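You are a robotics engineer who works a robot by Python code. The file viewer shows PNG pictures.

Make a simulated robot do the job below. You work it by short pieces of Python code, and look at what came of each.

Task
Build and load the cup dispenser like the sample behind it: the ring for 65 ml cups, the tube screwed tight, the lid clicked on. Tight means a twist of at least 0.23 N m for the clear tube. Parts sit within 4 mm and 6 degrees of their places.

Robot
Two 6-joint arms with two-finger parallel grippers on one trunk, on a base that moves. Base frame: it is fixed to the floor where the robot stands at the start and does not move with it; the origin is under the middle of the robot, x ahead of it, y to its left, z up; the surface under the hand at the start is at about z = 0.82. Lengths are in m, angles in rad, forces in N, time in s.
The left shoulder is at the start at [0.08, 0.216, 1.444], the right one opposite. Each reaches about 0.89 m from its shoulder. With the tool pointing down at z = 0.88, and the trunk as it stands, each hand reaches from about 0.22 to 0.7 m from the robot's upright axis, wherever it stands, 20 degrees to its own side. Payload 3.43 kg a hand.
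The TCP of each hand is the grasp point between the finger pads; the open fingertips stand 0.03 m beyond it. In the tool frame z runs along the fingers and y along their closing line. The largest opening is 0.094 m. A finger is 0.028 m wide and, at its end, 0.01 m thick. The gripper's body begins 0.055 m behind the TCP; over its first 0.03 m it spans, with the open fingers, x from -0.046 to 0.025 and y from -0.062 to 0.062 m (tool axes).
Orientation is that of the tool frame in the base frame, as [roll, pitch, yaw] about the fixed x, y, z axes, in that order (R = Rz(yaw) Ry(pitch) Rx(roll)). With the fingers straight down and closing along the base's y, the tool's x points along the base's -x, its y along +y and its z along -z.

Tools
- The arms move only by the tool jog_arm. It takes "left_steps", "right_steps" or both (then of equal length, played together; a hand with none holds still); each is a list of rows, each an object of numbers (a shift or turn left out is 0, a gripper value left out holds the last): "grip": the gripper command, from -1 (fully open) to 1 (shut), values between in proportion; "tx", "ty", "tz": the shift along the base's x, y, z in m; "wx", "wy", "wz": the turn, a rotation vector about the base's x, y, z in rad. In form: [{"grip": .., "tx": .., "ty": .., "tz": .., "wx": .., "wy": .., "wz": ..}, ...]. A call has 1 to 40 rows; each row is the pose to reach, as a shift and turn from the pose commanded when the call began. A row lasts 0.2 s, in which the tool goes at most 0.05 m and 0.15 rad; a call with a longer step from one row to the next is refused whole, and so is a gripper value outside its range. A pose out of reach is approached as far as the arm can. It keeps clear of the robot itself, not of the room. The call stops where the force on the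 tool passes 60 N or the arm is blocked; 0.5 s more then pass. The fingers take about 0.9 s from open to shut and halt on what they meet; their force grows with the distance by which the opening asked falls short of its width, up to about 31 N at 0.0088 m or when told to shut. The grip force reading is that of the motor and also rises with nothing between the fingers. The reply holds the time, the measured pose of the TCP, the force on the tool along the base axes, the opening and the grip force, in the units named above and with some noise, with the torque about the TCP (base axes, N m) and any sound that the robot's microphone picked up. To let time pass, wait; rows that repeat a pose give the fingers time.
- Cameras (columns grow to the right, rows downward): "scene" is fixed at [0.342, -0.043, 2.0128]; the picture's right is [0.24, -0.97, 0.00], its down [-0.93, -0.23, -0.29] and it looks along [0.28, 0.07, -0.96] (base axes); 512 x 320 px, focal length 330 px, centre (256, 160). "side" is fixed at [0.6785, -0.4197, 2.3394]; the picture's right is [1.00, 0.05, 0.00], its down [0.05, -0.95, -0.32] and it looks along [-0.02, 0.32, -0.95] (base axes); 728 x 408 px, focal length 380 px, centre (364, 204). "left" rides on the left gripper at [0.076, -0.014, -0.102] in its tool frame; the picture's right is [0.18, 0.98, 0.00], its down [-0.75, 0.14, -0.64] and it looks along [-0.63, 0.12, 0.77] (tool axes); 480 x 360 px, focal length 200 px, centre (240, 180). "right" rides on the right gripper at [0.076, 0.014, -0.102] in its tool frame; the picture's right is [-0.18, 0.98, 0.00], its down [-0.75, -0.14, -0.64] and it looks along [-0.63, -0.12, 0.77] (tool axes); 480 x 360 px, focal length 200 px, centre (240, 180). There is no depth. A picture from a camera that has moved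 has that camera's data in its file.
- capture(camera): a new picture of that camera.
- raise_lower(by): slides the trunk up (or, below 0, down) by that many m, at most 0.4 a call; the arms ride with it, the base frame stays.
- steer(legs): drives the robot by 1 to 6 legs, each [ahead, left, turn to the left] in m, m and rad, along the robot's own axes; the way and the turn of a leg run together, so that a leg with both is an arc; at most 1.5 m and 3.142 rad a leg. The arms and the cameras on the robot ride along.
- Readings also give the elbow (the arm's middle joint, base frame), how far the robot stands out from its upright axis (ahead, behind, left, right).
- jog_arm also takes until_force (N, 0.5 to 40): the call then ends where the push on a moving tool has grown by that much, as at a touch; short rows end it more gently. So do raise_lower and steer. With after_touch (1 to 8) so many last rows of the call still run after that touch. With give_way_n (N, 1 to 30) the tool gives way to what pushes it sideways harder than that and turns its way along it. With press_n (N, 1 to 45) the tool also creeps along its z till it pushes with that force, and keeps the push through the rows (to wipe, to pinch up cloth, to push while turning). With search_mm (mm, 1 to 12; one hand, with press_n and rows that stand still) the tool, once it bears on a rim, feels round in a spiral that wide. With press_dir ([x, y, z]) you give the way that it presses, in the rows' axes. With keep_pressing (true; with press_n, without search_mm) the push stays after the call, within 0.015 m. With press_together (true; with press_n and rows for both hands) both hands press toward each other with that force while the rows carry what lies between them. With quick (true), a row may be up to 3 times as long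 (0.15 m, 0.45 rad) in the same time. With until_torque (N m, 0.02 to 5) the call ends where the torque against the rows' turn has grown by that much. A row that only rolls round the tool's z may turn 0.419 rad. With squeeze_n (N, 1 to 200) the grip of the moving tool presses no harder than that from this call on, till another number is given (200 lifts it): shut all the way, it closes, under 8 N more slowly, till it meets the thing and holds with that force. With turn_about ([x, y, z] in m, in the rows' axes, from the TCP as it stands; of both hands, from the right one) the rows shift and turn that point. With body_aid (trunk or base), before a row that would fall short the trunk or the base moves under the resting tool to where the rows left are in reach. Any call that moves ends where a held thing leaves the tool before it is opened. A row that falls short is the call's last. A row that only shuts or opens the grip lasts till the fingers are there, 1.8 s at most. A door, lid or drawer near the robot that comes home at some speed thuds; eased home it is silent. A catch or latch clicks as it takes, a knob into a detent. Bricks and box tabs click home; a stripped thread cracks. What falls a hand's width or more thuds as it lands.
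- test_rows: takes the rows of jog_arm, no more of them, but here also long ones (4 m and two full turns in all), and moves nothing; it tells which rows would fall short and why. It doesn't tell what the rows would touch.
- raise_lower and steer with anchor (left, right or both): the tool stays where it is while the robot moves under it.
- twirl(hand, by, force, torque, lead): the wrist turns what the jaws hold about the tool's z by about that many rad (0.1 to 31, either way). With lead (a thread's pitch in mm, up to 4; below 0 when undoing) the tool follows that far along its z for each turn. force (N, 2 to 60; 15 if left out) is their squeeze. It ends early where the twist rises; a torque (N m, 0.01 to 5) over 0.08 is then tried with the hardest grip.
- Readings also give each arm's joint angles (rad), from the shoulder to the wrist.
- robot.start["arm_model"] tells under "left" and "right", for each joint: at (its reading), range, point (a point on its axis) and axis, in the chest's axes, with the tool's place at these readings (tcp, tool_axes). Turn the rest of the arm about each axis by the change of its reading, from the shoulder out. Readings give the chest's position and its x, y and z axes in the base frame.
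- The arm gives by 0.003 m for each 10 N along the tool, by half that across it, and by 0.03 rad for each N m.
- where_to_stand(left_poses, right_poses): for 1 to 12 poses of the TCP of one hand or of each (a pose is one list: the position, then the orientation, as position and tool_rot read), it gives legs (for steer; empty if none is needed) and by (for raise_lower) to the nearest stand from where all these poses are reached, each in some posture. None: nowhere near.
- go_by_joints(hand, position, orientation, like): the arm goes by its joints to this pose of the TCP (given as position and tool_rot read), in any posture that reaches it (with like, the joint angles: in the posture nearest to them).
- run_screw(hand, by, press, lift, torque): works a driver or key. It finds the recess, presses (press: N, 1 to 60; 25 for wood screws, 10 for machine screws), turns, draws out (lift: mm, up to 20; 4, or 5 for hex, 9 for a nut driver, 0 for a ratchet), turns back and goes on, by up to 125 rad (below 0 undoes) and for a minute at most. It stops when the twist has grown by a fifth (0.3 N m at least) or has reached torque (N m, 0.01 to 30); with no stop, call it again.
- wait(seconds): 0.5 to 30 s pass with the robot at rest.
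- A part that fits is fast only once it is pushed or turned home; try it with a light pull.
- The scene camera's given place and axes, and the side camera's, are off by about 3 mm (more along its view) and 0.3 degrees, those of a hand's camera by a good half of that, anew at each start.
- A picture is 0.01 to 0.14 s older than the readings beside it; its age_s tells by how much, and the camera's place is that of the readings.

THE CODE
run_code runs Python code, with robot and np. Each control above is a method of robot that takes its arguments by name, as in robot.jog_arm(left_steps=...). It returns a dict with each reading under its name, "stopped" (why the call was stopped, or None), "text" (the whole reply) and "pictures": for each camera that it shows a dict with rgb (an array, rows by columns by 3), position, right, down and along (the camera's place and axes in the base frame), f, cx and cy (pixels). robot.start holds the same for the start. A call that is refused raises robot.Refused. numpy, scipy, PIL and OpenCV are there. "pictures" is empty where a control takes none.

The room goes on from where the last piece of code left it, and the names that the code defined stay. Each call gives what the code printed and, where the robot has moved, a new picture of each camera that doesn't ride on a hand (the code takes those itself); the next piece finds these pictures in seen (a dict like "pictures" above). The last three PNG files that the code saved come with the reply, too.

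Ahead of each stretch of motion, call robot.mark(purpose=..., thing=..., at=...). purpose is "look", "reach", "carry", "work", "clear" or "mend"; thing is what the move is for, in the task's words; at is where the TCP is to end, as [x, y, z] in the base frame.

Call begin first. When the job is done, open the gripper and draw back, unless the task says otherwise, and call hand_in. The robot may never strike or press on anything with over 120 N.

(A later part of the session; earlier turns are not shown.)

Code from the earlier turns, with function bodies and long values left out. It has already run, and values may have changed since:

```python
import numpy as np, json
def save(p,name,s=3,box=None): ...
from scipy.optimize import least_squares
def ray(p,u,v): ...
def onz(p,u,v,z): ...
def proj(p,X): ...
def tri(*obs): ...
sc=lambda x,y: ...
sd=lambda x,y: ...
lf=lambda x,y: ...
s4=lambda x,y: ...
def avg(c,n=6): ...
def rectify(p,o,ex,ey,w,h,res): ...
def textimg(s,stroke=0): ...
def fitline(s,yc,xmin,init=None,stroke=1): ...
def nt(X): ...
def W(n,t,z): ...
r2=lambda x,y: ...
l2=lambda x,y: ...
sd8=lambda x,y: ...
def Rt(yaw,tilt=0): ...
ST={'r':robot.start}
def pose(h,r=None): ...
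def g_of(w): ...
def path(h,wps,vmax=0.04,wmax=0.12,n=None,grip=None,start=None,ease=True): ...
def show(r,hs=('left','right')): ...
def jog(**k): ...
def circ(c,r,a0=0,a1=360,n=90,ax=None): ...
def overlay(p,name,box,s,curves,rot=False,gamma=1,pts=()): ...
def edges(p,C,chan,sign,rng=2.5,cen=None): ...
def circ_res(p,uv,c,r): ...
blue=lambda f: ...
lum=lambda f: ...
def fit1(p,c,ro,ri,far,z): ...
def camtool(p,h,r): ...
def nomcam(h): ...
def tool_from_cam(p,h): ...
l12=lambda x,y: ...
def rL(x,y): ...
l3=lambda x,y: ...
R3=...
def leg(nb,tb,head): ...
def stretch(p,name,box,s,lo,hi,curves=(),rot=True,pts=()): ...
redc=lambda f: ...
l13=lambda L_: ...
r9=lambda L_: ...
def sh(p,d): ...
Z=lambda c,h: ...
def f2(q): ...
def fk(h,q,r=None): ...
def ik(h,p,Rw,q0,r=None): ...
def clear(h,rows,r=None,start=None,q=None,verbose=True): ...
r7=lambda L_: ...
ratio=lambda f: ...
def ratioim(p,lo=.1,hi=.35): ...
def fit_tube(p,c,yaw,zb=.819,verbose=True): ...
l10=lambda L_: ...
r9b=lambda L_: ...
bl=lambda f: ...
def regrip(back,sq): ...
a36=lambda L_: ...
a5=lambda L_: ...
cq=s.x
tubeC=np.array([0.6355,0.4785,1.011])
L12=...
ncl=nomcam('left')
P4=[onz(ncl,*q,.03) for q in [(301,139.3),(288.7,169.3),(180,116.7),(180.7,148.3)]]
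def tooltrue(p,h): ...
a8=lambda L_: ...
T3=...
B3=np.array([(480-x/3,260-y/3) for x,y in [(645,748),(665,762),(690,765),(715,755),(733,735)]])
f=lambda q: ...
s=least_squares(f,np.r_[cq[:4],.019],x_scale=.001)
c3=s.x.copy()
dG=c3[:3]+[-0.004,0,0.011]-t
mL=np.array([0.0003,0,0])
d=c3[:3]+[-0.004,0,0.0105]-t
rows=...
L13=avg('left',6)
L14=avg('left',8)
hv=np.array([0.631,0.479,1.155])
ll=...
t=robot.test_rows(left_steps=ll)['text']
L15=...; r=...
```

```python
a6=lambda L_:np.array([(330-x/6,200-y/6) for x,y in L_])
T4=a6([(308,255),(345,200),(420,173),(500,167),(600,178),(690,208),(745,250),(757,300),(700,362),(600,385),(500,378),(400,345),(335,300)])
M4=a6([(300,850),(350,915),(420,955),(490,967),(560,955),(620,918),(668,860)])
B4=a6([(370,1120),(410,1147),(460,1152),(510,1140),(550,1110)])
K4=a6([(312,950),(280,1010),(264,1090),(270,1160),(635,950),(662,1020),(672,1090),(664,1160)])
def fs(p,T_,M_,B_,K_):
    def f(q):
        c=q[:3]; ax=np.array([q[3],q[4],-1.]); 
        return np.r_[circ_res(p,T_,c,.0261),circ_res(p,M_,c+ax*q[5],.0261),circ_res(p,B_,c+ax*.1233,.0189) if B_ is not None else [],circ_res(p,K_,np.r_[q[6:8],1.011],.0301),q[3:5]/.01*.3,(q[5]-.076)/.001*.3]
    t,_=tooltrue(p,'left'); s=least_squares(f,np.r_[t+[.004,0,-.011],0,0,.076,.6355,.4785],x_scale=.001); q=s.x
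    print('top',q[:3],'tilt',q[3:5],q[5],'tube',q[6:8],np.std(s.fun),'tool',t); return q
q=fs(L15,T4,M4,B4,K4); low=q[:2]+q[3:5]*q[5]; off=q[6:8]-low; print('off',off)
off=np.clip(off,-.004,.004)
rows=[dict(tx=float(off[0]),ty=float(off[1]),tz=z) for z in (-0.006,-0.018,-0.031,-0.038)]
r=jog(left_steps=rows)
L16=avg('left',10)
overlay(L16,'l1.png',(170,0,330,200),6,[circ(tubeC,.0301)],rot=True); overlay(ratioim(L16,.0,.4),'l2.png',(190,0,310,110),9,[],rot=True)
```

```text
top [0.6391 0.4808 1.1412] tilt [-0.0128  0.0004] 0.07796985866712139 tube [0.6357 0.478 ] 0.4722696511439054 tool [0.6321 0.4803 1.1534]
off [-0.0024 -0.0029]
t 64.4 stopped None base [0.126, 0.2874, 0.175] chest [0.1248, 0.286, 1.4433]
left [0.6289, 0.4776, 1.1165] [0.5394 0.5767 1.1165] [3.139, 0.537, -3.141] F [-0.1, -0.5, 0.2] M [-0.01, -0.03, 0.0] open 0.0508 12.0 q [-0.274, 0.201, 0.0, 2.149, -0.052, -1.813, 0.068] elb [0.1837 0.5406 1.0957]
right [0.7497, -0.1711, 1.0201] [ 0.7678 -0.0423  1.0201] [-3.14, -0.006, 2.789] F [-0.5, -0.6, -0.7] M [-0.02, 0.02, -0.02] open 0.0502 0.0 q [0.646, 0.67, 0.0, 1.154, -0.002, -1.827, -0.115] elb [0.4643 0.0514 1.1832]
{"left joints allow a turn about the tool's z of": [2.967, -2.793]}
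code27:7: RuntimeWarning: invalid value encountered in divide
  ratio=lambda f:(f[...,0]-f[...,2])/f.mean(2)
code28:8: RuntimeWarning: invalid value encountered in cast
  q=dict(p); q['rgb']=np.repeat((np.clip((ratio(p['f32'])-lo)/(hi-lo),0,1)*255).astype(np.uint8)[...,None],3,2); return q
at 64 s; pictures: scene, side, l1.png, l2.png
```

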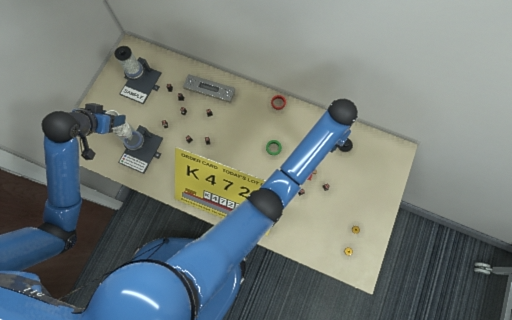

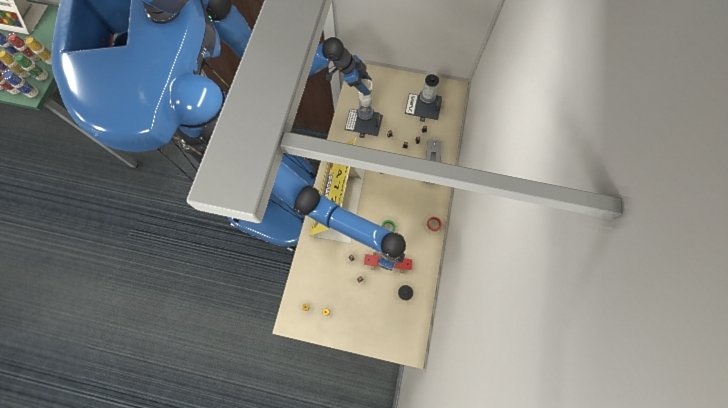

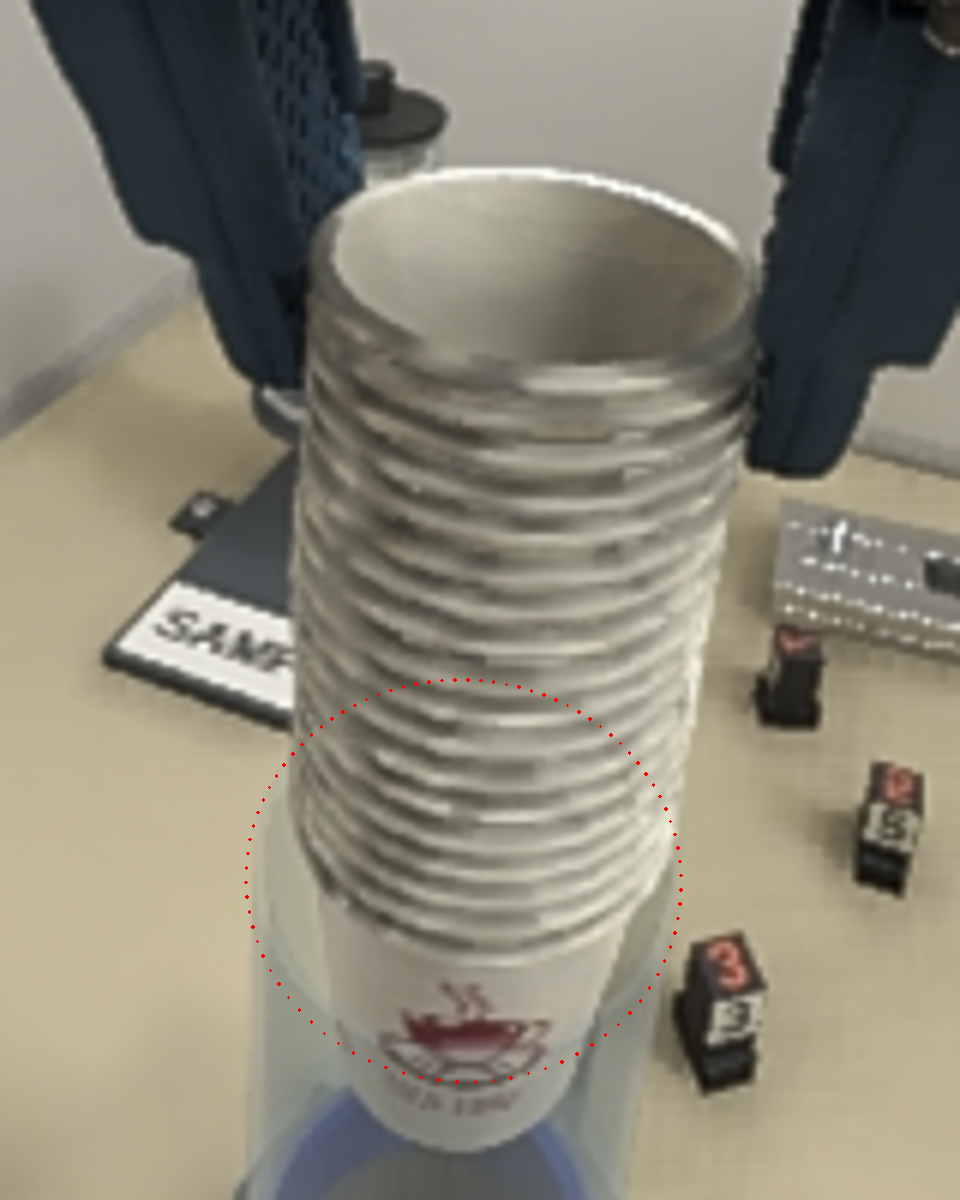

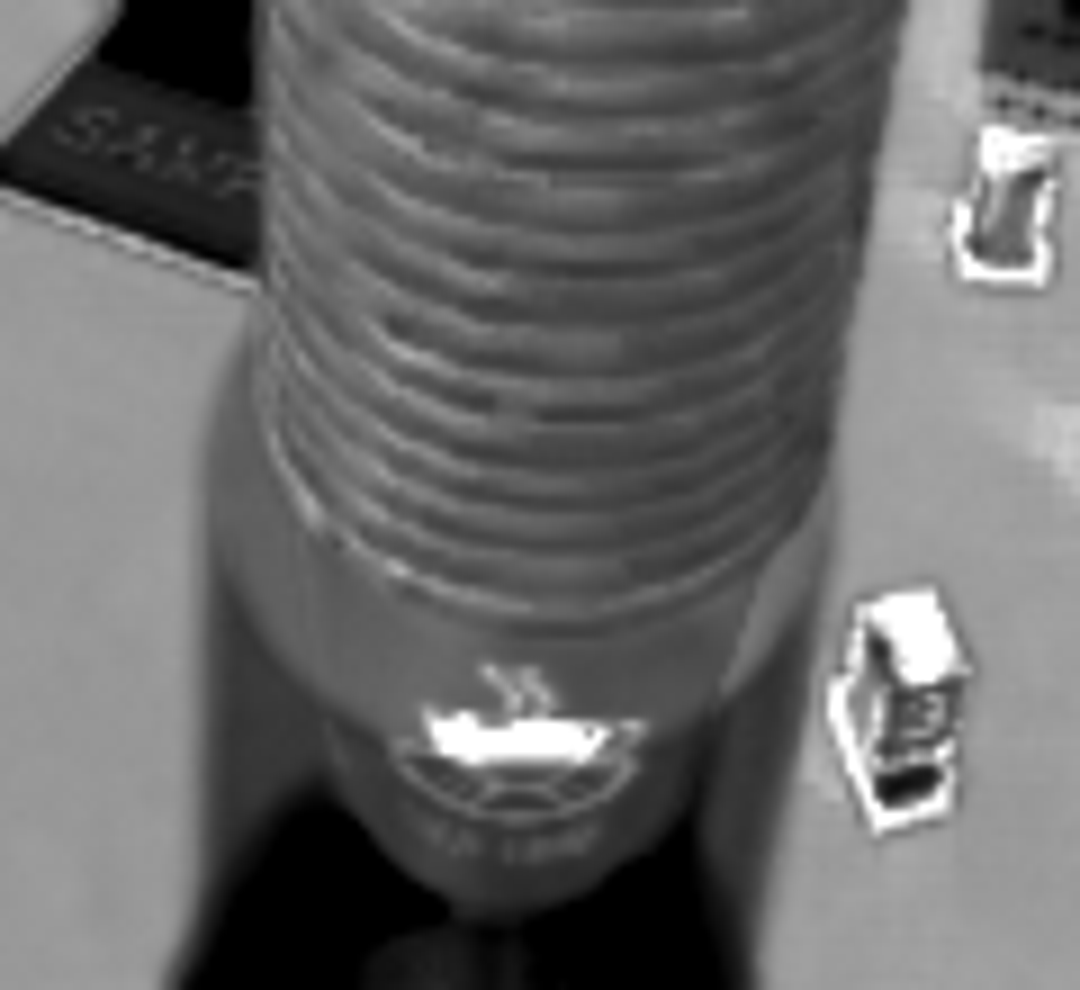

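```python
a9=lambda L_:np.array([(310-x/9,110-y/9) for x,y in L_])
Ko=a9([(204,480),(214,400),(245,335),(838,490)]); Ki=a9([(235,580),(280,660),(350,722),(670,732),(740,672),(800,595)])
t,_=tooltrue(L16,'left')
def f(q):
    c=q[:3]; ax=np.array([q[3],q[4],-1.]); k=np.r_[q[6:8],q[8]]
    return np.r_[circ_res(L16,T4,c,.0261),circ_res(L16,M4,c+ax*q[5],.0261),circ_res(L16,B4,c+ax*.1233,.0189),circ_res(L16,Ko,k,.0301),circ_res(L16,Ki,k,.0285),q[3:5]/.01*.3,(q[5]-.076)/.001*.3,(q[8]-1.011)/.001*.3]
s=least_squares(f,np.r_[t+[.004,0,-.011],0,0,.076,.6355,.4785,1.011],x_scale=.001); q=s.x
low=q[:2]+q[3:5]*q[5]; off=q[6:8]-low; print(q,np.std(s.fun),'tool',t,'off',off)
ax=np.array([q[3],q[4],-1.])
overlay(L16,'l1.png',(170,0,330,200),6,[circ(q[6:9],.0301),circ(q[:3],.0261),circ(q[:3]+ax*q[5],.0261),circ(q[:3]+ax*.1233,.0189),circ(np.r_[q[6:8],.9205],.0297)],rot=True)
```

```text
[ 0.6367  0.4772  1.1029 -0.0142  0.0005  0.078   0.6383  0.4789  1.0093] 0.44311885696722875 tool [0.6296 0.4767 1.1151] off [0.0027 0.0016]
at 64 s; pictures: l1.png
```

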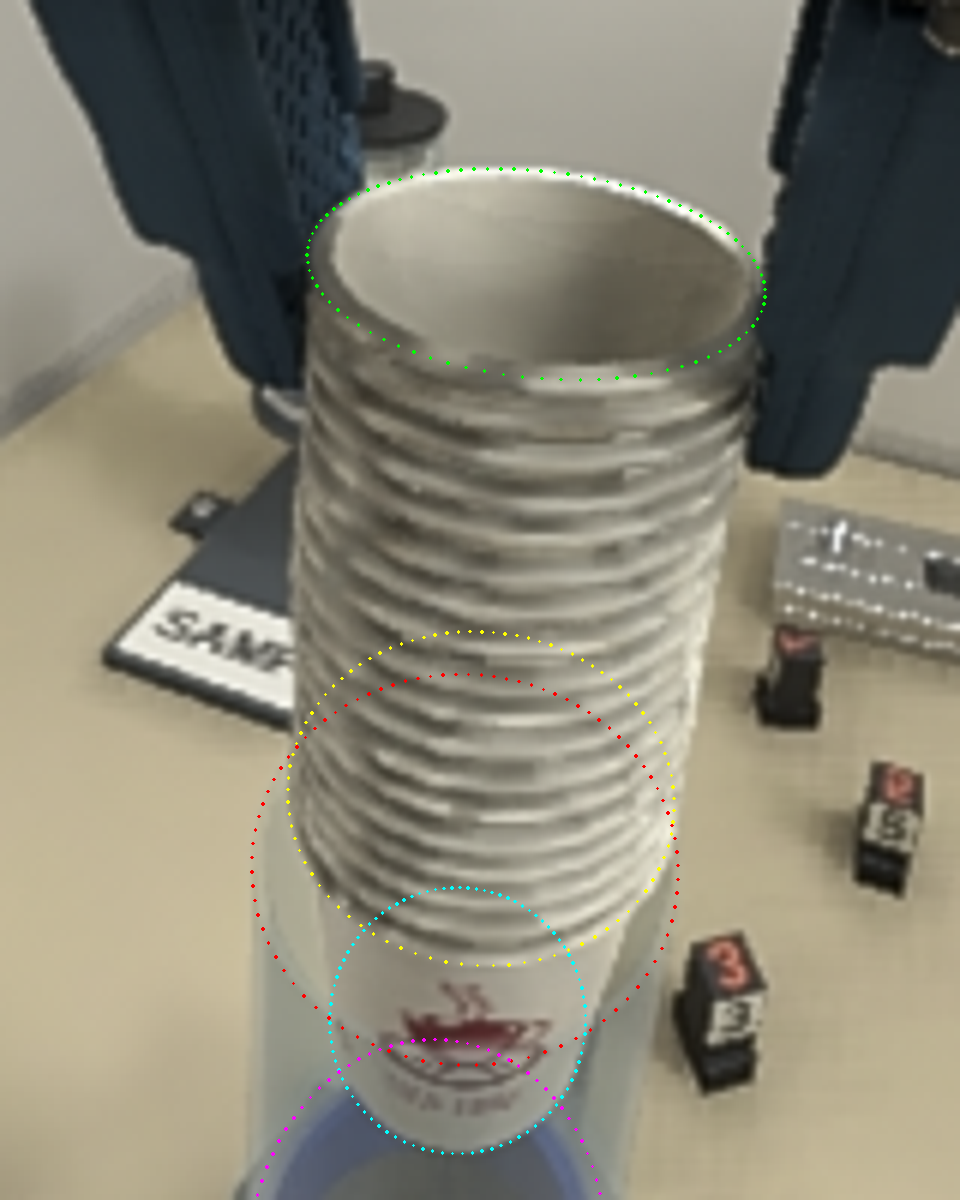

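```python
rows=[dict(tx=0.002,ty=0.0015,tz=float(z)) for z in [-0.003,-0.008,-0.013,-0.018,-0.023,-0.028,-0.033,-0.038,-0.043,-0.048,-0.053,-0.058,-0.063,-0.066,-0.068]]
r=jog(left_steps=rows,until_force=3)
L17=avg('left',10)
overlay(L17,'l1.png',(150,0,330,220),5,[],rot=True)
```

```text
t 67.5 stopped stopped in row 13 (left hand): the force on the tool changed by as much as was asked; the commanded pose now lies on the row's line, as far along as the tool got base [0.126, 0.2874, 0.175] chest [0.1247, 0.2862, 1.4433]
left [0.6303, 0.4785, 1.0639] [0.5407 0.5779 1.0639] [3.138, 0.538, 3.138] F [-0.9, -1.0, -1.1] M [-0.01, 0.04, -0.03] open 0.0508 11.4 q [-0.271, 0.124, 0.0, 2.061, -0.049, -1.651, 0.073] elb [0.1559 0.5331 1.0883]
right [0.7493, -0.1706, 1.0214] [ 0.7673 -0.0419  1.0214] [-3.14, -0.006, 2.789] F [0.7, 0.2, -0.5] M [-0.01, 0.0, 0.0] open 0.0502 0.0 q [0.646, 0.67, 0.0, 1.154, -0.002, -1.827, -0.115] elb [0.4643 0.0514 1.1832]
{"left joints allow a turn about the tool's z of": [2.967, -2.793], 'stopped in row 13 (left hand)': "the force on the tool changed by as much as was asked; the commanded pose now lies on the row's line, as far along as the tool got"}
at 67 s; pictures: scene, side, l1.png
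```

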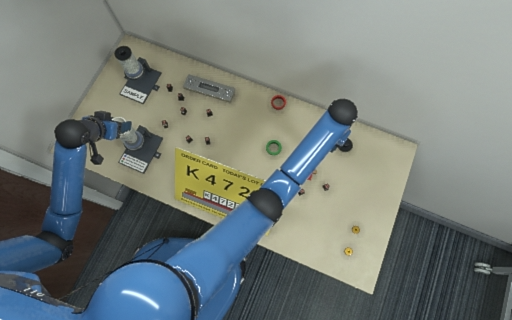

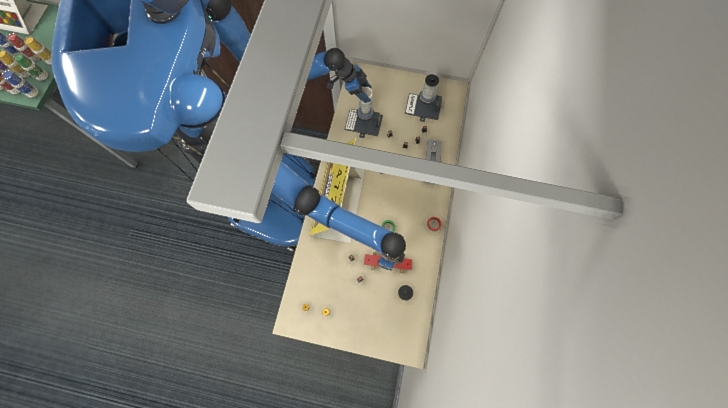

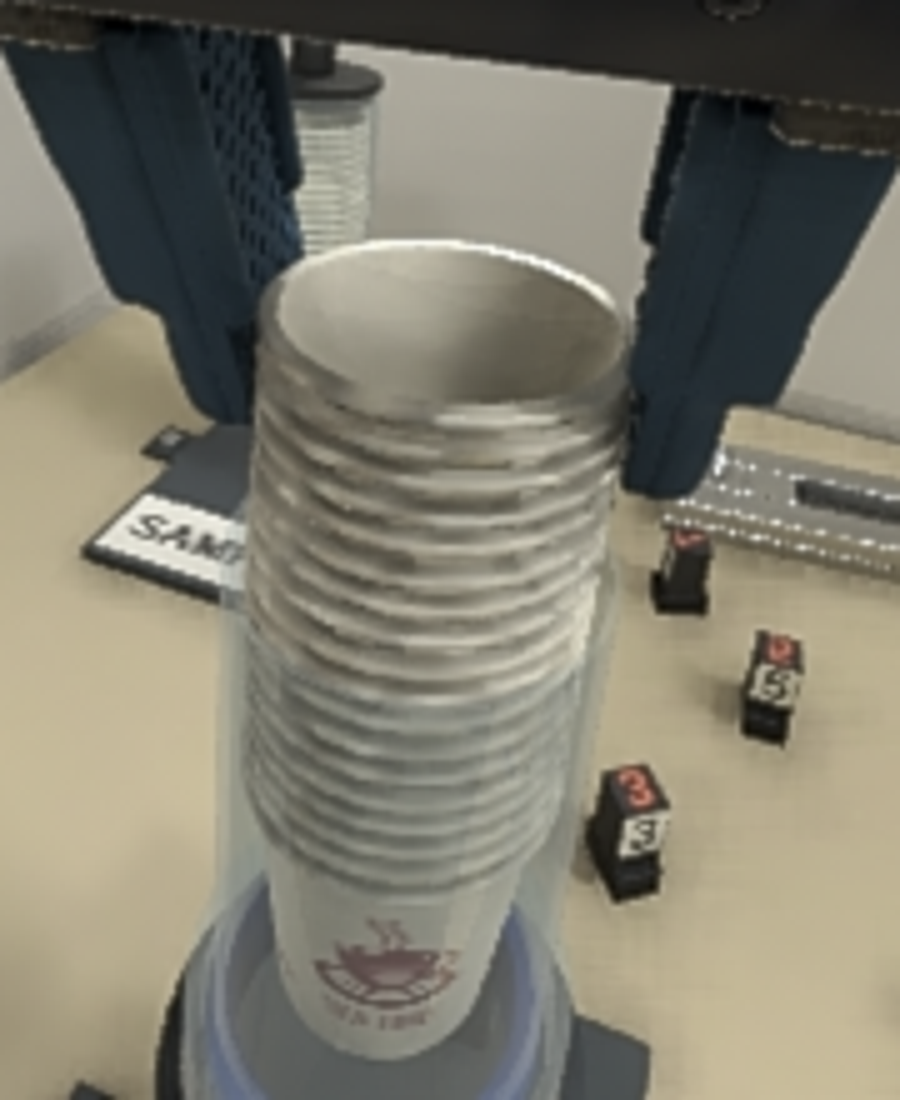

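```python
r=jog(left_steps=[dict(tz=z) for z in [-0.004,-0.009,-0.013,-0.0165]],until_force=4.5)
L18=avg('left',6); overlay(L18,'l1.png',(150,0,330,220),4.5,[],rot=True)
if r['left_position'][2]<1.052:
    p0,Rr=pose('left'); robot.mark(purpose='clear',thing='stack of cups',at=(p0+[-0.02,0,0.03]).tolist())
    g=g_of(0.075)
    r=jog(left_steps=[dict(grip=g),dict(grip=g,tx=-0.006,tz=0.012),dict(grip=g,tx=-0.02,tz=0.03)]); print([l for l in r['text'].split('\n') if not l.startswith(('left','right','chest'))])
    L19=avg('left',8); overlay(L19,'l2.png',(150,0,330,220),4.5,[],rot=True)
```

```text
t 69.1 stopped stopped in row 4 (left hand): the force on the tool changed by as much as was asked; the commanded pose now lies on the row's line, as far along as the tool got base [0.126, 0.2874, 0.175] chest [0.1244, 0.2863, 1.4433]
left [0.6306, 0.4773, 1.05] [0.5412 0.5767 1.05  ] [3.138, 0.538, 3.14] F [-2.0, 1.6, 1.0] M [0.0, 0.02, 0.01] open 0.0508 11.3 q [-0.271, 0.103, 0.0, 2.032, -0.051, -1.602, 0.079] elb [0.1538 0.5366 1.0877]
right [0.7491, -0.1705, 1.0215] [ 0.7671 -0.0418  1.0215] [-3.14, -0.006, 2.789] F [0.0, -0.5, -0.2] M [-0.01, 0.02, -0.01] open 0.0502 0.0 q [0.646, 0.67, 0.0, 1.154, -0.002, -1.827, -0.115] elb [0.4643 0.0514 1.1832]
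{"left joints allow a turn about the tool's z of": [2.967, -2.793], 'stopped in row 4 (left hand)': "the force on the tool changed by as much as was asked; the commanded pose now lies on the row's line, as far along as the tool got"}
t 70.6 stopped None base [0.126, 0.2874, 0.175] chest [0.1245, 0.2861, 1.4433]
left [0.6094, 0.4802, 1.0804] [0.5198 0.576  1.0804] [3.139, 0.538, 3.141] F [-0.6, -0.3, -0.3] M [-0.02, 0.05, -0.01] open 0.0747 0.0 q [-0.272, 0.093, 0.0, 2.157, -0.051, -1.714, 0.072] elb [0.1475 0.5376 1.0872]
right [0.7491, -0.1707, 1.0214] [ 0.7672 -0.042   1.0214] [-3.141, -0.006, 2.789] F [0.3, -0.1, -0.6] M [0.0, -0.01, -0.02] open 0.0502 0.1 q [0.646, 0.67, 0.0, 1.154, -0.002, -1.827, -0.115] elb [0.4643 0.0514 1.1832]
{"left joints allow a turn about the tool's z of": [2.967, -2.793]}
['clock: 70.6', 'trunk travel left (down, up): [-0.775, 0.065]', 'robot x, y, heading: [0.126, 0.2874, 0.175]', 'stands out: [0.589, 0.406, 0.368, 0.613]']
at 71 s; pictures: scene, side, l1.png, l2.png
```

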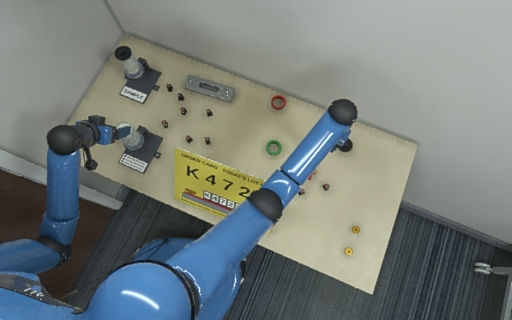

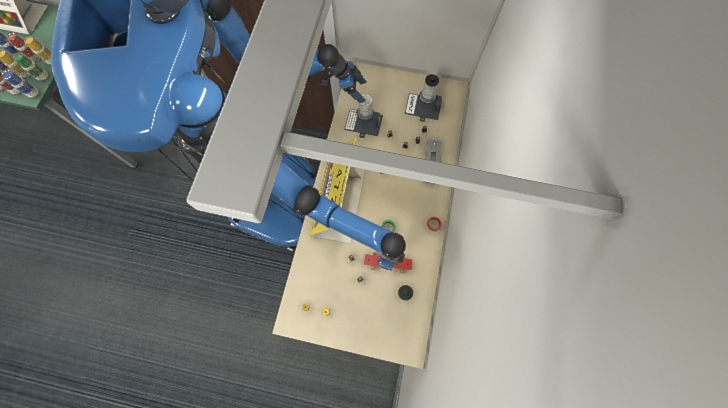

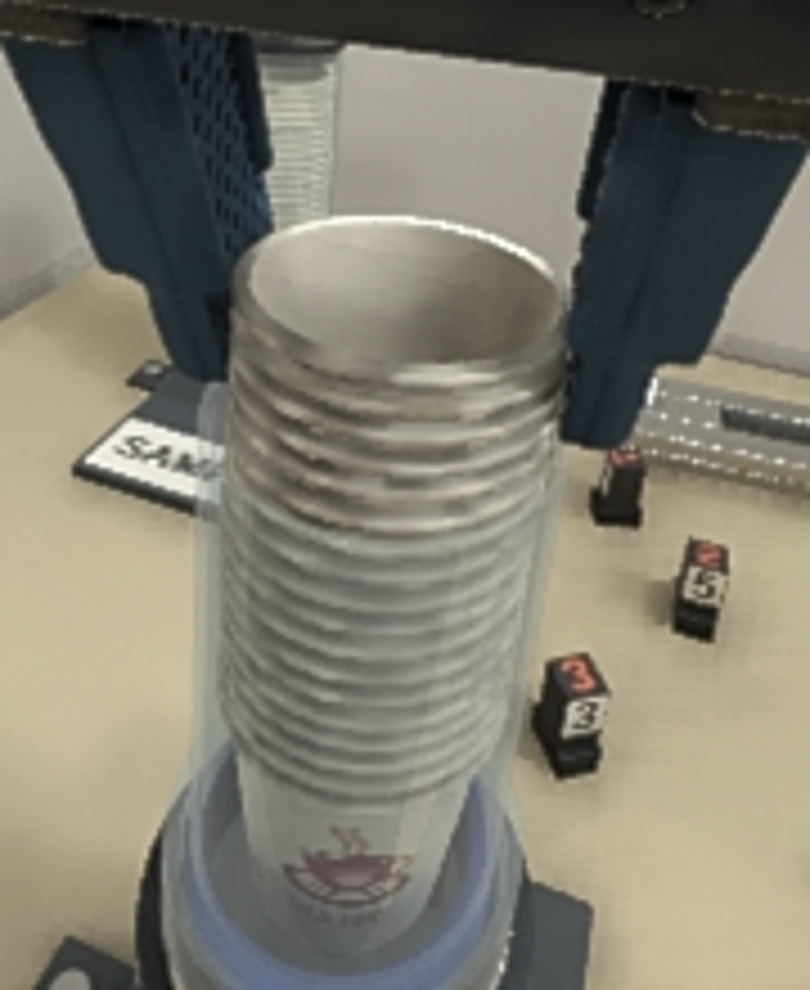

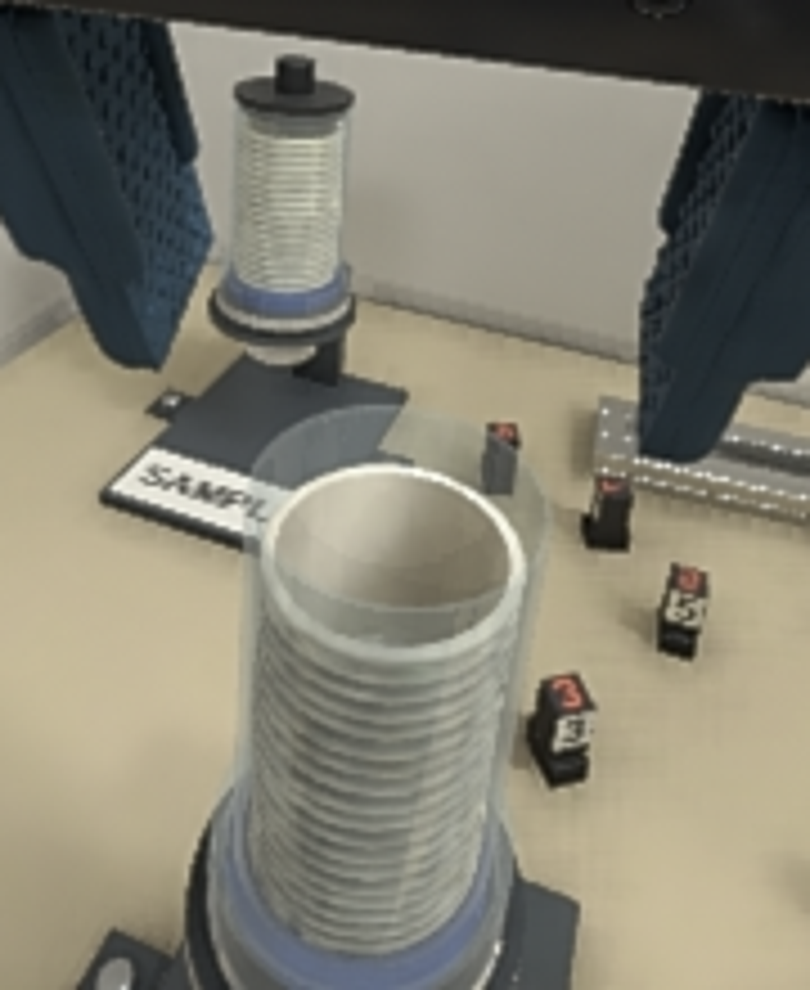

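```python
lidP=np.array([0.830,-0.267,0.83]); print(nt(lidP))
ll=path('left',[(W(0.36,0.728,1.07),Rt(-45,35))],vmax=0.04)
rp=path('right',[(W(0.712,-0.134,1.0),Rt(-38))],n=len(ll),grip=g_of(0.05))
print(len(ll),robot.test_rows(left_steps=ll,right_steps=rp)['text'])
print(clear('right',rp,verbose=False))
# the same arm after the drive
def fake(nb,tb,head):
    c,s=np.cos(np.radians(head)),np.sin(np.radians(head)); return {'chest axes':[[c,s,0],[-s,c,0],[0,0,1]],'chest position':W(nb,tb,1.443).tolist()}
F=fake(0.163,0.197,20); RS=nt(fk('right',ST['r']['right_joint angles'],F)[2][1]); print('RS',RS)
st=(np.array([0.830,-0.267,0.865]),Rt(-28))
arc=lambda a,rad,z:W(RS[0]+rad*np.cos(np.radians(a)),RS[1]+rad*np.sin(np.radians(a)),z)
rows=path('right',[(arc(-12,.555,.93),Rt(-22)),(arc(5,.565,1.0),Rt(-5)),(arc(28,.57,1.05),Rt(18)),(arc(50,.57,1.072),Rt(40)),(np.array([0.6345,0.479,1.07]),Rt(58))],start=st)
print(clear('right',[{}]+rows,r=F,start=st)[0])
```

```text
[ 0.8631 -0.1233  0.83  ]
8 left hand would fall short: row 8 (row 8: joint 5 at its end (1 is at the shoulder); short by 0.015 m and 0.052 rad; the last pose is in reach with the trunk moved by 0.05 m; with body_aid the robot looks for a place from which the rows are in reach)
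(array([0.1161, 0.1178]), array([ 0.8362,  0.6074,  0.    ,  1.1986, -0.0002, -1.806 ,  0.0038]))
RS [0.3391 0.049  1.4432]
[ 0.8631 -0.1233  0.865 ] [ 0.84  0.66  0.    0.68 -0.   -1.34  0.  ] err 0.0000 arm 0.104 hand 0.243
[ 0.8677 -0.1124  0.881 ] [ 0.81  0.64  0.    0.77 -0.   -1.41  0.  ] err 0.0000 arm 0.097 hand 0.237
[ 0.8763 -0.0879  0.911 ] [ 0.77  0.61  0.    0.91 -0.   -1.52  0.  ] err 0.0000 arm 0.088 hand 0.229
[ 0.884  -0.0578  0.9358] [ 0.71  0.61  0.    1.   -0.   -1.61  0.01] err 0.0000 arm 0.083 hand 0.224
[ 0.892  -0.0239  0.9548] [ 0.65  0.61  0.    1.05 -0.   -1.66  0.01] err 0.0000 arm 0.084 hand 0.225
[0.8992 0.0119 0.9705] [ 0.58  0.62  0.    1.08 -0.   -1.7   0.01] err 0.0000 arm 0.090 hand 0.230
[0.9038 0.049  0.9841] [ 0.52  0.64  0.    1.1  -0.   -1.73  0.01] err 0.0000 arm 0.095 hand 0.237
[0.9035 0.0868 0.9964] [ 0.45  0.64  0.    1.12 -0.   -1.77  0.01] err 0.0000 arm 0.098 hand 0.241
[0.8971 0.1244 1.0077] [ 0.38  0.64  0.    1.17 -0.   -1.81  0.  ] err 0.0000 arm 0.098 hand 0.239
[0.8888 0.1619 1.0179] [ 0.32  0.64  0.    1.2  -0.   -1.84  0.  ] err 0.0000 arm 0.097 hand 0.236
[0.8792 0.1994 1.0271] [ 0.25  0.64  0.    1.23 -0.   -1.87  0.01] err 0.0000 arm 0.098 hand 0.233
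[0.8685 0.2368 1.0354] [ 0.18  0.65  0.    1.24  0.   -1.89  0.01] err 0.0000 arm 0.100 hand 0.226
[0.8568 0.2741 1.0427] [ 0.11  0.66  0.    1.24  0.   -1.9   0.01] err 0.0000 arm 0.103 hand 0.220
[0.8443 0.3113 1.0492] [ 0.04  0.68  0.    1.22  0.   -1.9   0.01] err 0.0000 arm 0.107 hand 0.213
[0.8285 0.3473 1.0549] [-0.03  0.7   0.    1.21  0.   -1.91  0.  ] err 0.0000 arm 0.110 hand 0.203
[0.8072 0.3804 1.0604] [-0.1   0.7   0.    1.22  0.   -1.92  0.  ] err 0.0000 arm 0.111 hand 0.190
[0.7824 0.4111 1.0652] [-0.17  0.7   0.    1.23  0.   -1.94  0.  ] err 0.0000 arm 0.110 hand 0.175
[0.7552 0.4398 1.069 ] [-0.24  0.7   0.    1.25  0.   -1.95  0.  ] err 0.0000 arm 0.111 hand 0.160
[0.7264 0.4671 1.0714] [-0.31  0.7   0.    1.26  0.   -1.96  0.01] err 0.0000 arm 0.113 hand 0.149
[0.6964 0.4933 1.072 ] [-0.38  0.7   0.    1.26  0.   -1.96  0.  ] err 0.0000 arm 0.117 hand 0.143
[0.6646 0.5171 1.072 ] [-0.44  0.7   0.    1.26  0.   -1.96  0.  ] err 0.0000 arm 0.123 hand 0.143
[0.6309 0.5382 1.0717] [-0.51  0.7   0.    1.26  0.   -1.96  0.01] err 0.0000 arm 0.131 hand 0.142
[0.5957 0.5568 1.0713] [-0.58  0.7   0.    1.26  0.   -1.96  0.01] err 0.0000 arm 0.141 hand 0.142
[0.5595 0.5731 1.0705] [-0.65  0.7   0.    1.27  0.   -1.96  0.02] err 0.0000 arm 0.152 hand 0.149
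[0.5447 0.5791 1.07  ] [-0.68  0.7   0.    1.26  0.   -1.96  0.02] err 0.0000 arm 0.158 hand 0.153
[0.083  0.1419]
at 71 s; pictures: scene, side
```

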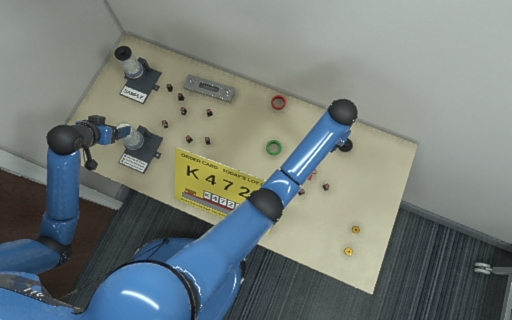

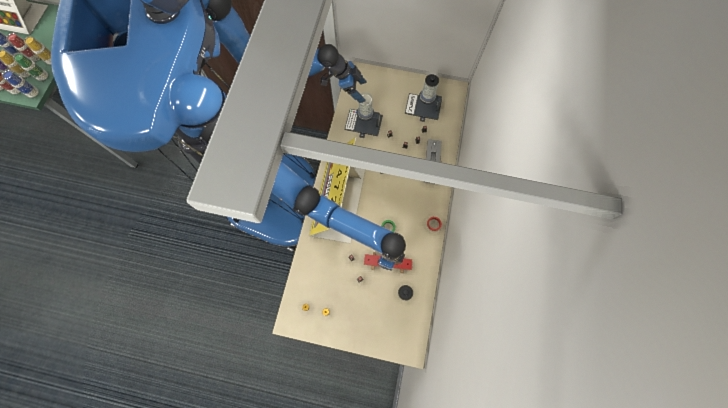

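```python
for n_,t_,z_,yw,tl in [(0.36,0.728,1.04,-45,38),(0.36,0.728,1.03,-45,40),(0.36,0.72,1.02,-42,42)]:
    ll=path('left',[(W(0.44,0.645,1.07),Rt(-22,35)),(W(n_,t_,z_),Rt(yw,tl))],vmax=0.04)
    rp=path('right',[(W(0.712,-0.134,1.0),Rt(-38))],n=len(ll),grip=g_of(0.05))
    t=robot.test_rows(left_steps=ll,right_steps=rp)['text']; print(z_,tl,len(ll),t[:200])
    if t.startswith('every'): break
if t.startswith('every'):
    robot.mark(purpose='reach',thing='lid',at=[0.830,-0.267,0.865])
    r=jog(left_steps=ll,right_steps=rp)
    if r['stopped'] is None:
        lg=leg(0.163,0.197,20); print(lg)
        r=robot.steer(legs=[lg]); ST['r']={**ST['r'],**r}; show(r)
        R20=avg('right',8); L20=avg('left',8)
        overlay(R20,'right.png',(150,40,330,210),6,[circ(lidP,.031)],rot=True); overlay(L20,'left.png',(140,60,340,220),6,[circ(tubeC,.03)],rot=True)
```

```text
1.04 38 8 every row is in reach
t 72.7 stopped None base [0.126, 0.2874, 0.175] chest [0.1246, 0.2862, 1.4433]
left [0.4782, 0.6553, 1.039] [0.361  0.7265 1.039 ] [-3.137, 0.67, 2.359] F [0.5, -0.1, -0.2] M [0.01, 0.04, 0.0] open 0.0747 0.1 q [0.63, -0.026, 0.0, 2.091, 0.738, -1.969, -1.26] elb [0.0903 0.5527 1.0836]
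right [0.6798, -0.2515, 0.9995] [ 0.7125 -0.1334  0.9995] [-3.141, -0.001, 2.478] F [-0.9, 0.2, -0.5] M [-0.02, 0.0, 0.02] open 0.0502 0.0 q [0.834, 0.607, 0.0, 1.197, 0.0, -1.806, 0.007] elb [0.4353 0.0152 1.1694]
{"left joints allow a turn about the tool's z of": [1.745, -4.189], "right joints allow a turn about the tool's z of": [2.967, -2.967]}
[0.03432739338176911, -0.13430961075482534, 0.1740658503988659]
t 74.6 stopped None base [0.193, 0.1633, 0.351] chest [0.1929, 0.1648, 1.4449]
left [0.4786, 0.5903, 1.0368] [0.3723 0.6625 1.0368] [-3.136, 0.664, 2.531] F [0.3, 0.6, -1.0] M [0.02, -0.03, -0.02] open 0.0747 0.1 q [0.628, -0.026, 0.0, 2.093, 0.735, -1.969, -1.26] elb [0.1335 0.447  1.0795]
right [0.8317, -0.2692, 0.9992] [ 0.8652 -0.1252  0.9992] [-3.139, -0.003, 2.648] F [0.4, 0.2, 0.3] M [0.0, 0.0, -0.01] open 0.0502 0.1 q [0.834, 0.606, 0.0, 1.201, 0.0, -1.808, 0.005] elb [ 0.5625 -0.0273  1.167 ]
at 75 s; pictures: scene, side, right.png, left.png
```

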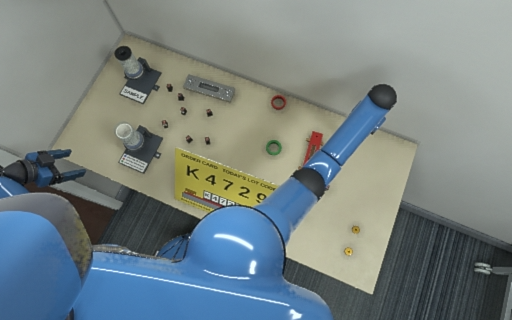

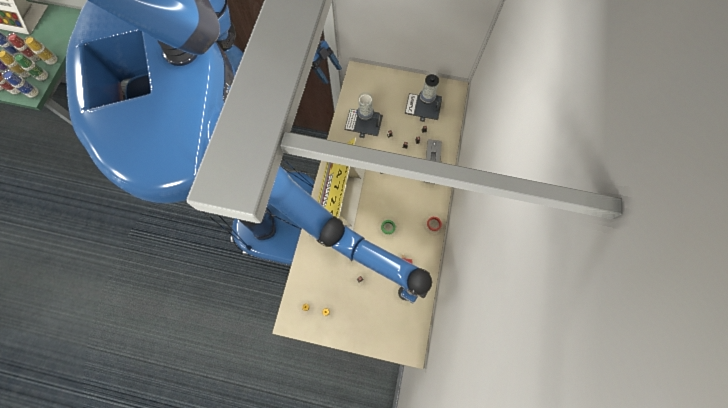

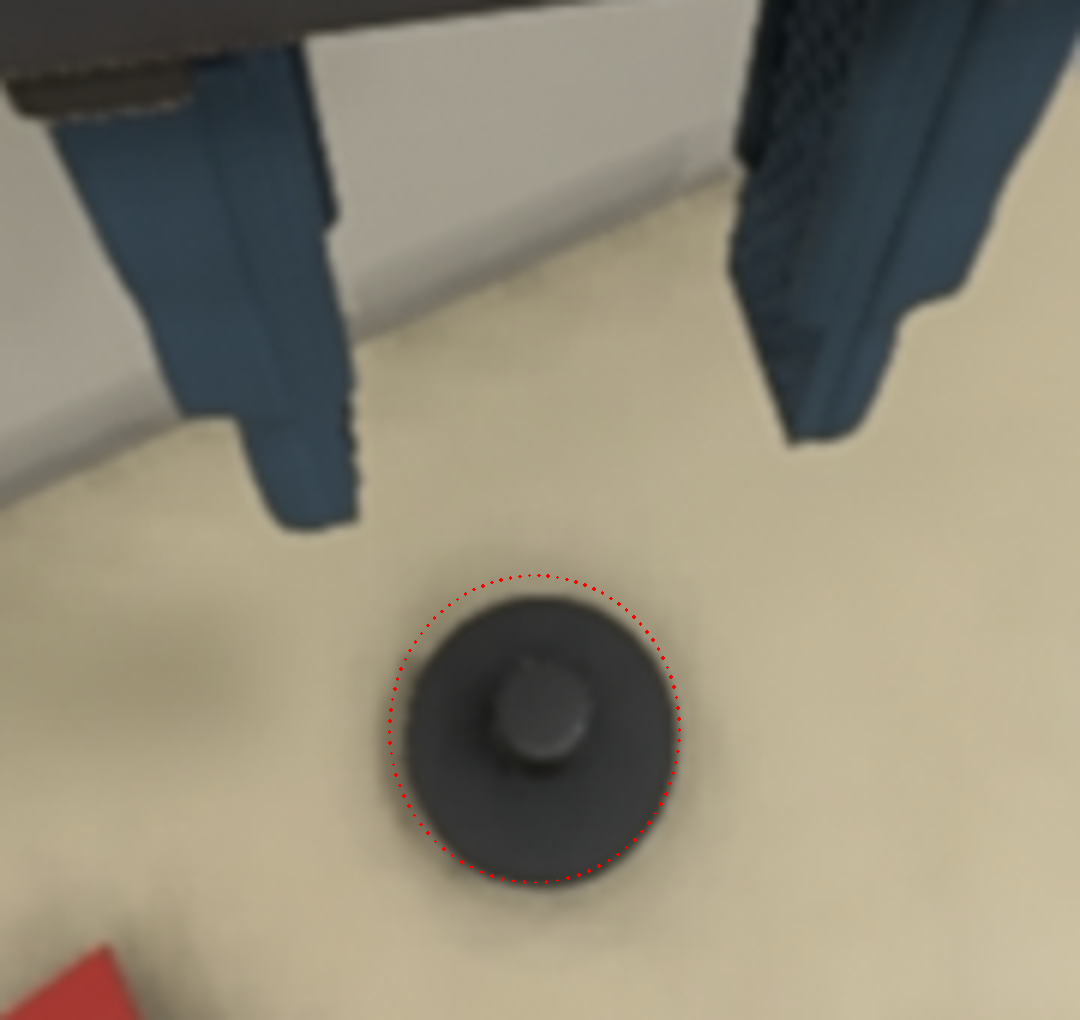

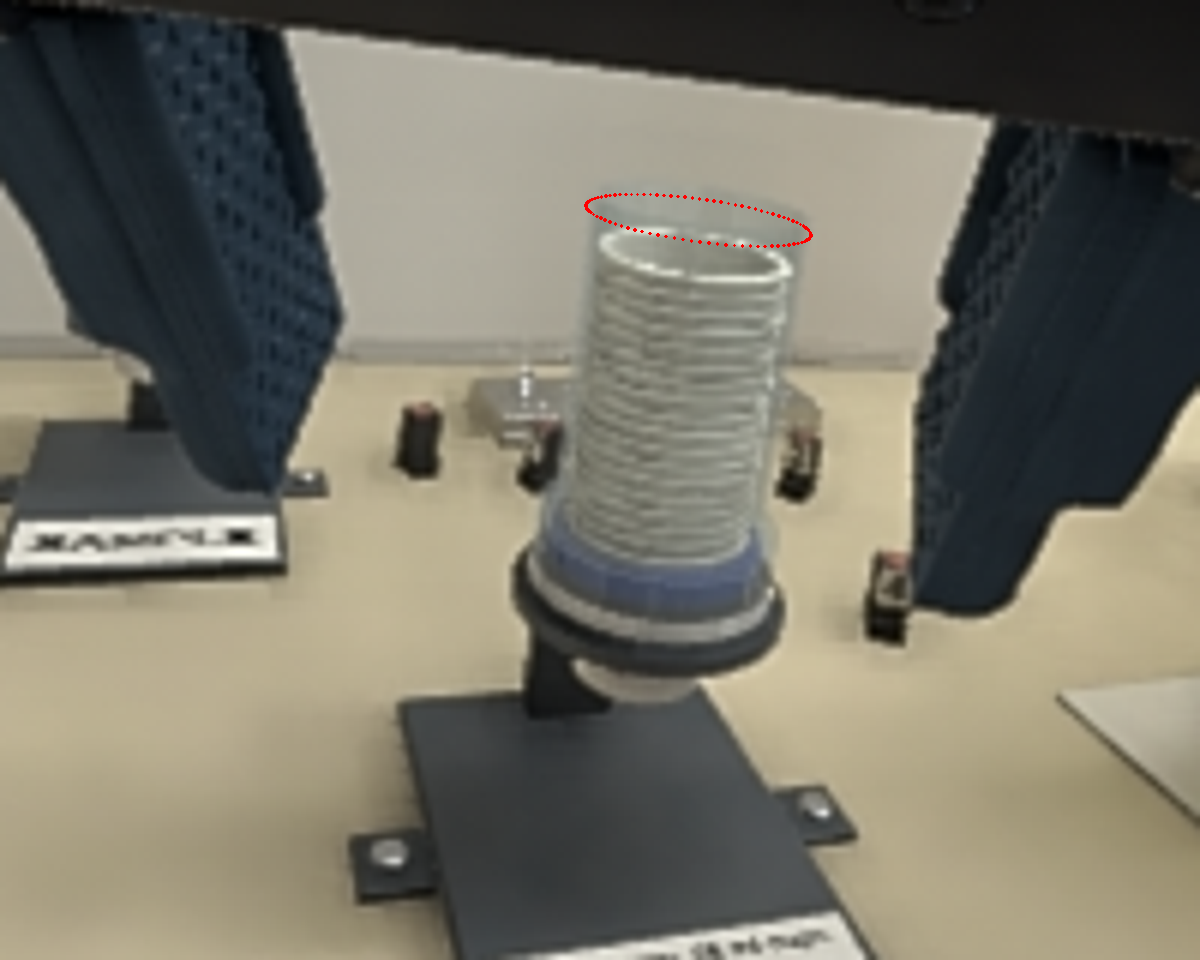

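```python
def fit_disc(p,c,r0,z,a0=0,a1=360,rgs=(6,3,2,2)):
    c=np.r_[c[:2],z]
    for rg in rgs:
        E=edges(p,circ(c,r0,a0,a1,60),lum,1,rg,c)
        s=least_squares(lambda q:circ_res(p,E,np.r_[q[:2],z],q[2]),np.r_[c[:2],r0],x_scale=.001,loss='soft_l1',f_scale=.3); c=np.r_[s.x[:2],z]; r0=s.x[2]
    return c,r0,np.std(s.fun),E
for z in (.826,.83,.834): c,r0,e,E20=fit_disc(R20,lidP,.0295,z); print(c,r0,e)
t,Rr=tooltrue(R20,'right'); print('tool',t)
overlay(L19,'s.png',(240,135,300,215),14,[],rot=True,gamma=.7)
for z in (1.014,): print('sample lid',tri((L19,330-295/4.5,220-95/4.5),sc(505,146),sd(785,178)))
overlay(R3,'r3.png',(0,215,50,255),16,[circ(np.r_[c[:2],z_],r_) for z_,r_ in [(.82,.027),(.83,.03)]],rot=True,gamma=.6)
```

```text
[ 0.8277 -0.267   0.826 ] 0.029612643797369408 0.11715543333922543
[ 0.8269 -0.2663  0.83  ] 0.029184100077702984 0.11762269041588395
[ 0.8261 -0.2656  0.834 ] 0.02875472181772744 0.11402972017422258
tool [ 0.8291 -0.2702  0.9993]
sample lid (array([0.9088, 0.5765, 1.0167]), [array([-0.49, -0.06]), array([-1.06, -0.28]), array([0.07, 0.66])])
at 75 s; pictures: s.png, r3.png
```

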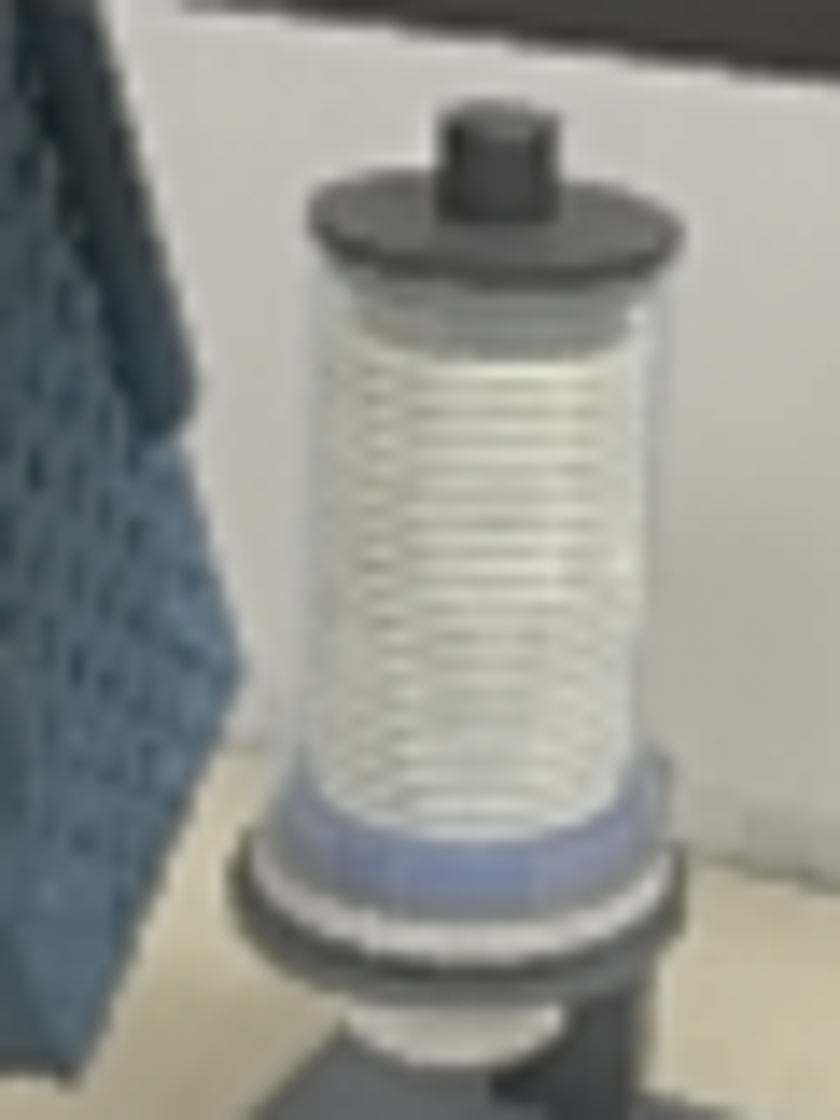

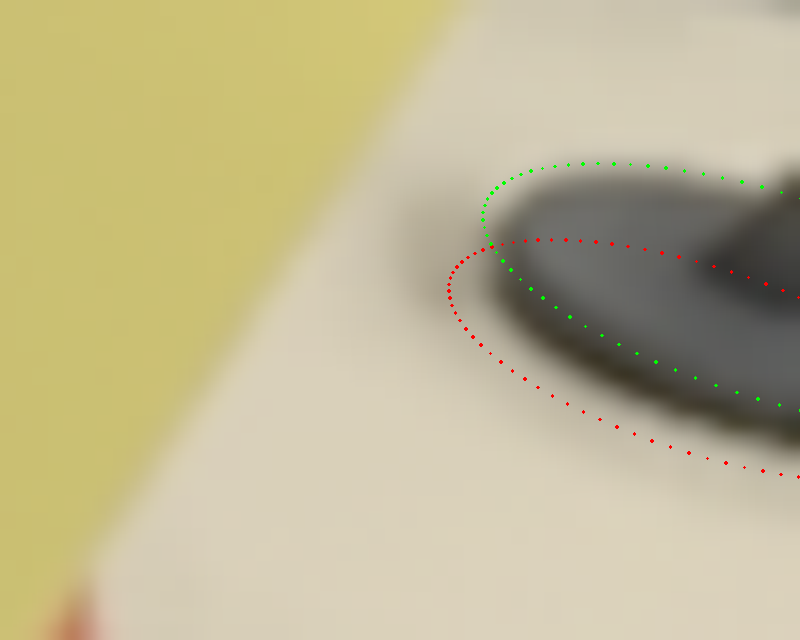

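```python
p0,Rr=pose('right'); tgt=p0+[-0.0018,0.0035,0]; tgt[2]=0.878
rp=path('right',[(tgt,None)],grip=g_of(0.04))
print(clear('right',rp,verbose=False)[0],robot.test_rows(right_steps=rp+[{**rp[-1],'tz':rp[-1]['tz']-.022}])['text'])
r=jog(right_steps=rp)
R21=avg('right',10); t,Rr=tooltrue(R21,'right'); print(t)
overlay(R21,'right.png',(180,70,300,190),8,[circ(np.r_[t[:2],.828],.0295),circ(np.r_[t[:2],.844],.01)],rot=True,gamma=.6)
```

```text
[0.0937 0.2291] every row is in reach
t 76.0 stopped None base [0.1928, 0.1636, 0.351] chest [0.1914, 0.1667, 1.4427]
left [0.478, 0.5907, 1.0363] [0.3716 0.6628 1.0363] [-3.136, 0.666, 2.53] F [0.1, 0.1, -0.6] M [-0.02, 0.02, -0.02] open 0.0747 0.1 q [0.628, -0.026, 0.0, 2.093, 0.735, -1.969, -1.26] elb [0.1354 0.4476 1.0801]
right [0.8283, -0.265, 0.8774] [ 0.8611 -0.1217  0.8774] [-3.138, -0.003, 2.648] F [0.1, -0.5, -0.2] M [0.04, 0.0, -0.02] open 0.0401 0.0 q [0.829, 0.634, 0.0, 0.766, 0.0, -1.403, 0.01] elb [ 0.5705 -0.0283  1.1734]
{"right joints allow a turn about the tool's z of": [2.967, -2.967]}
[ 0.8271 -0.2658  0.8784]
at 76 s; pictures: scene, side, right.png
```

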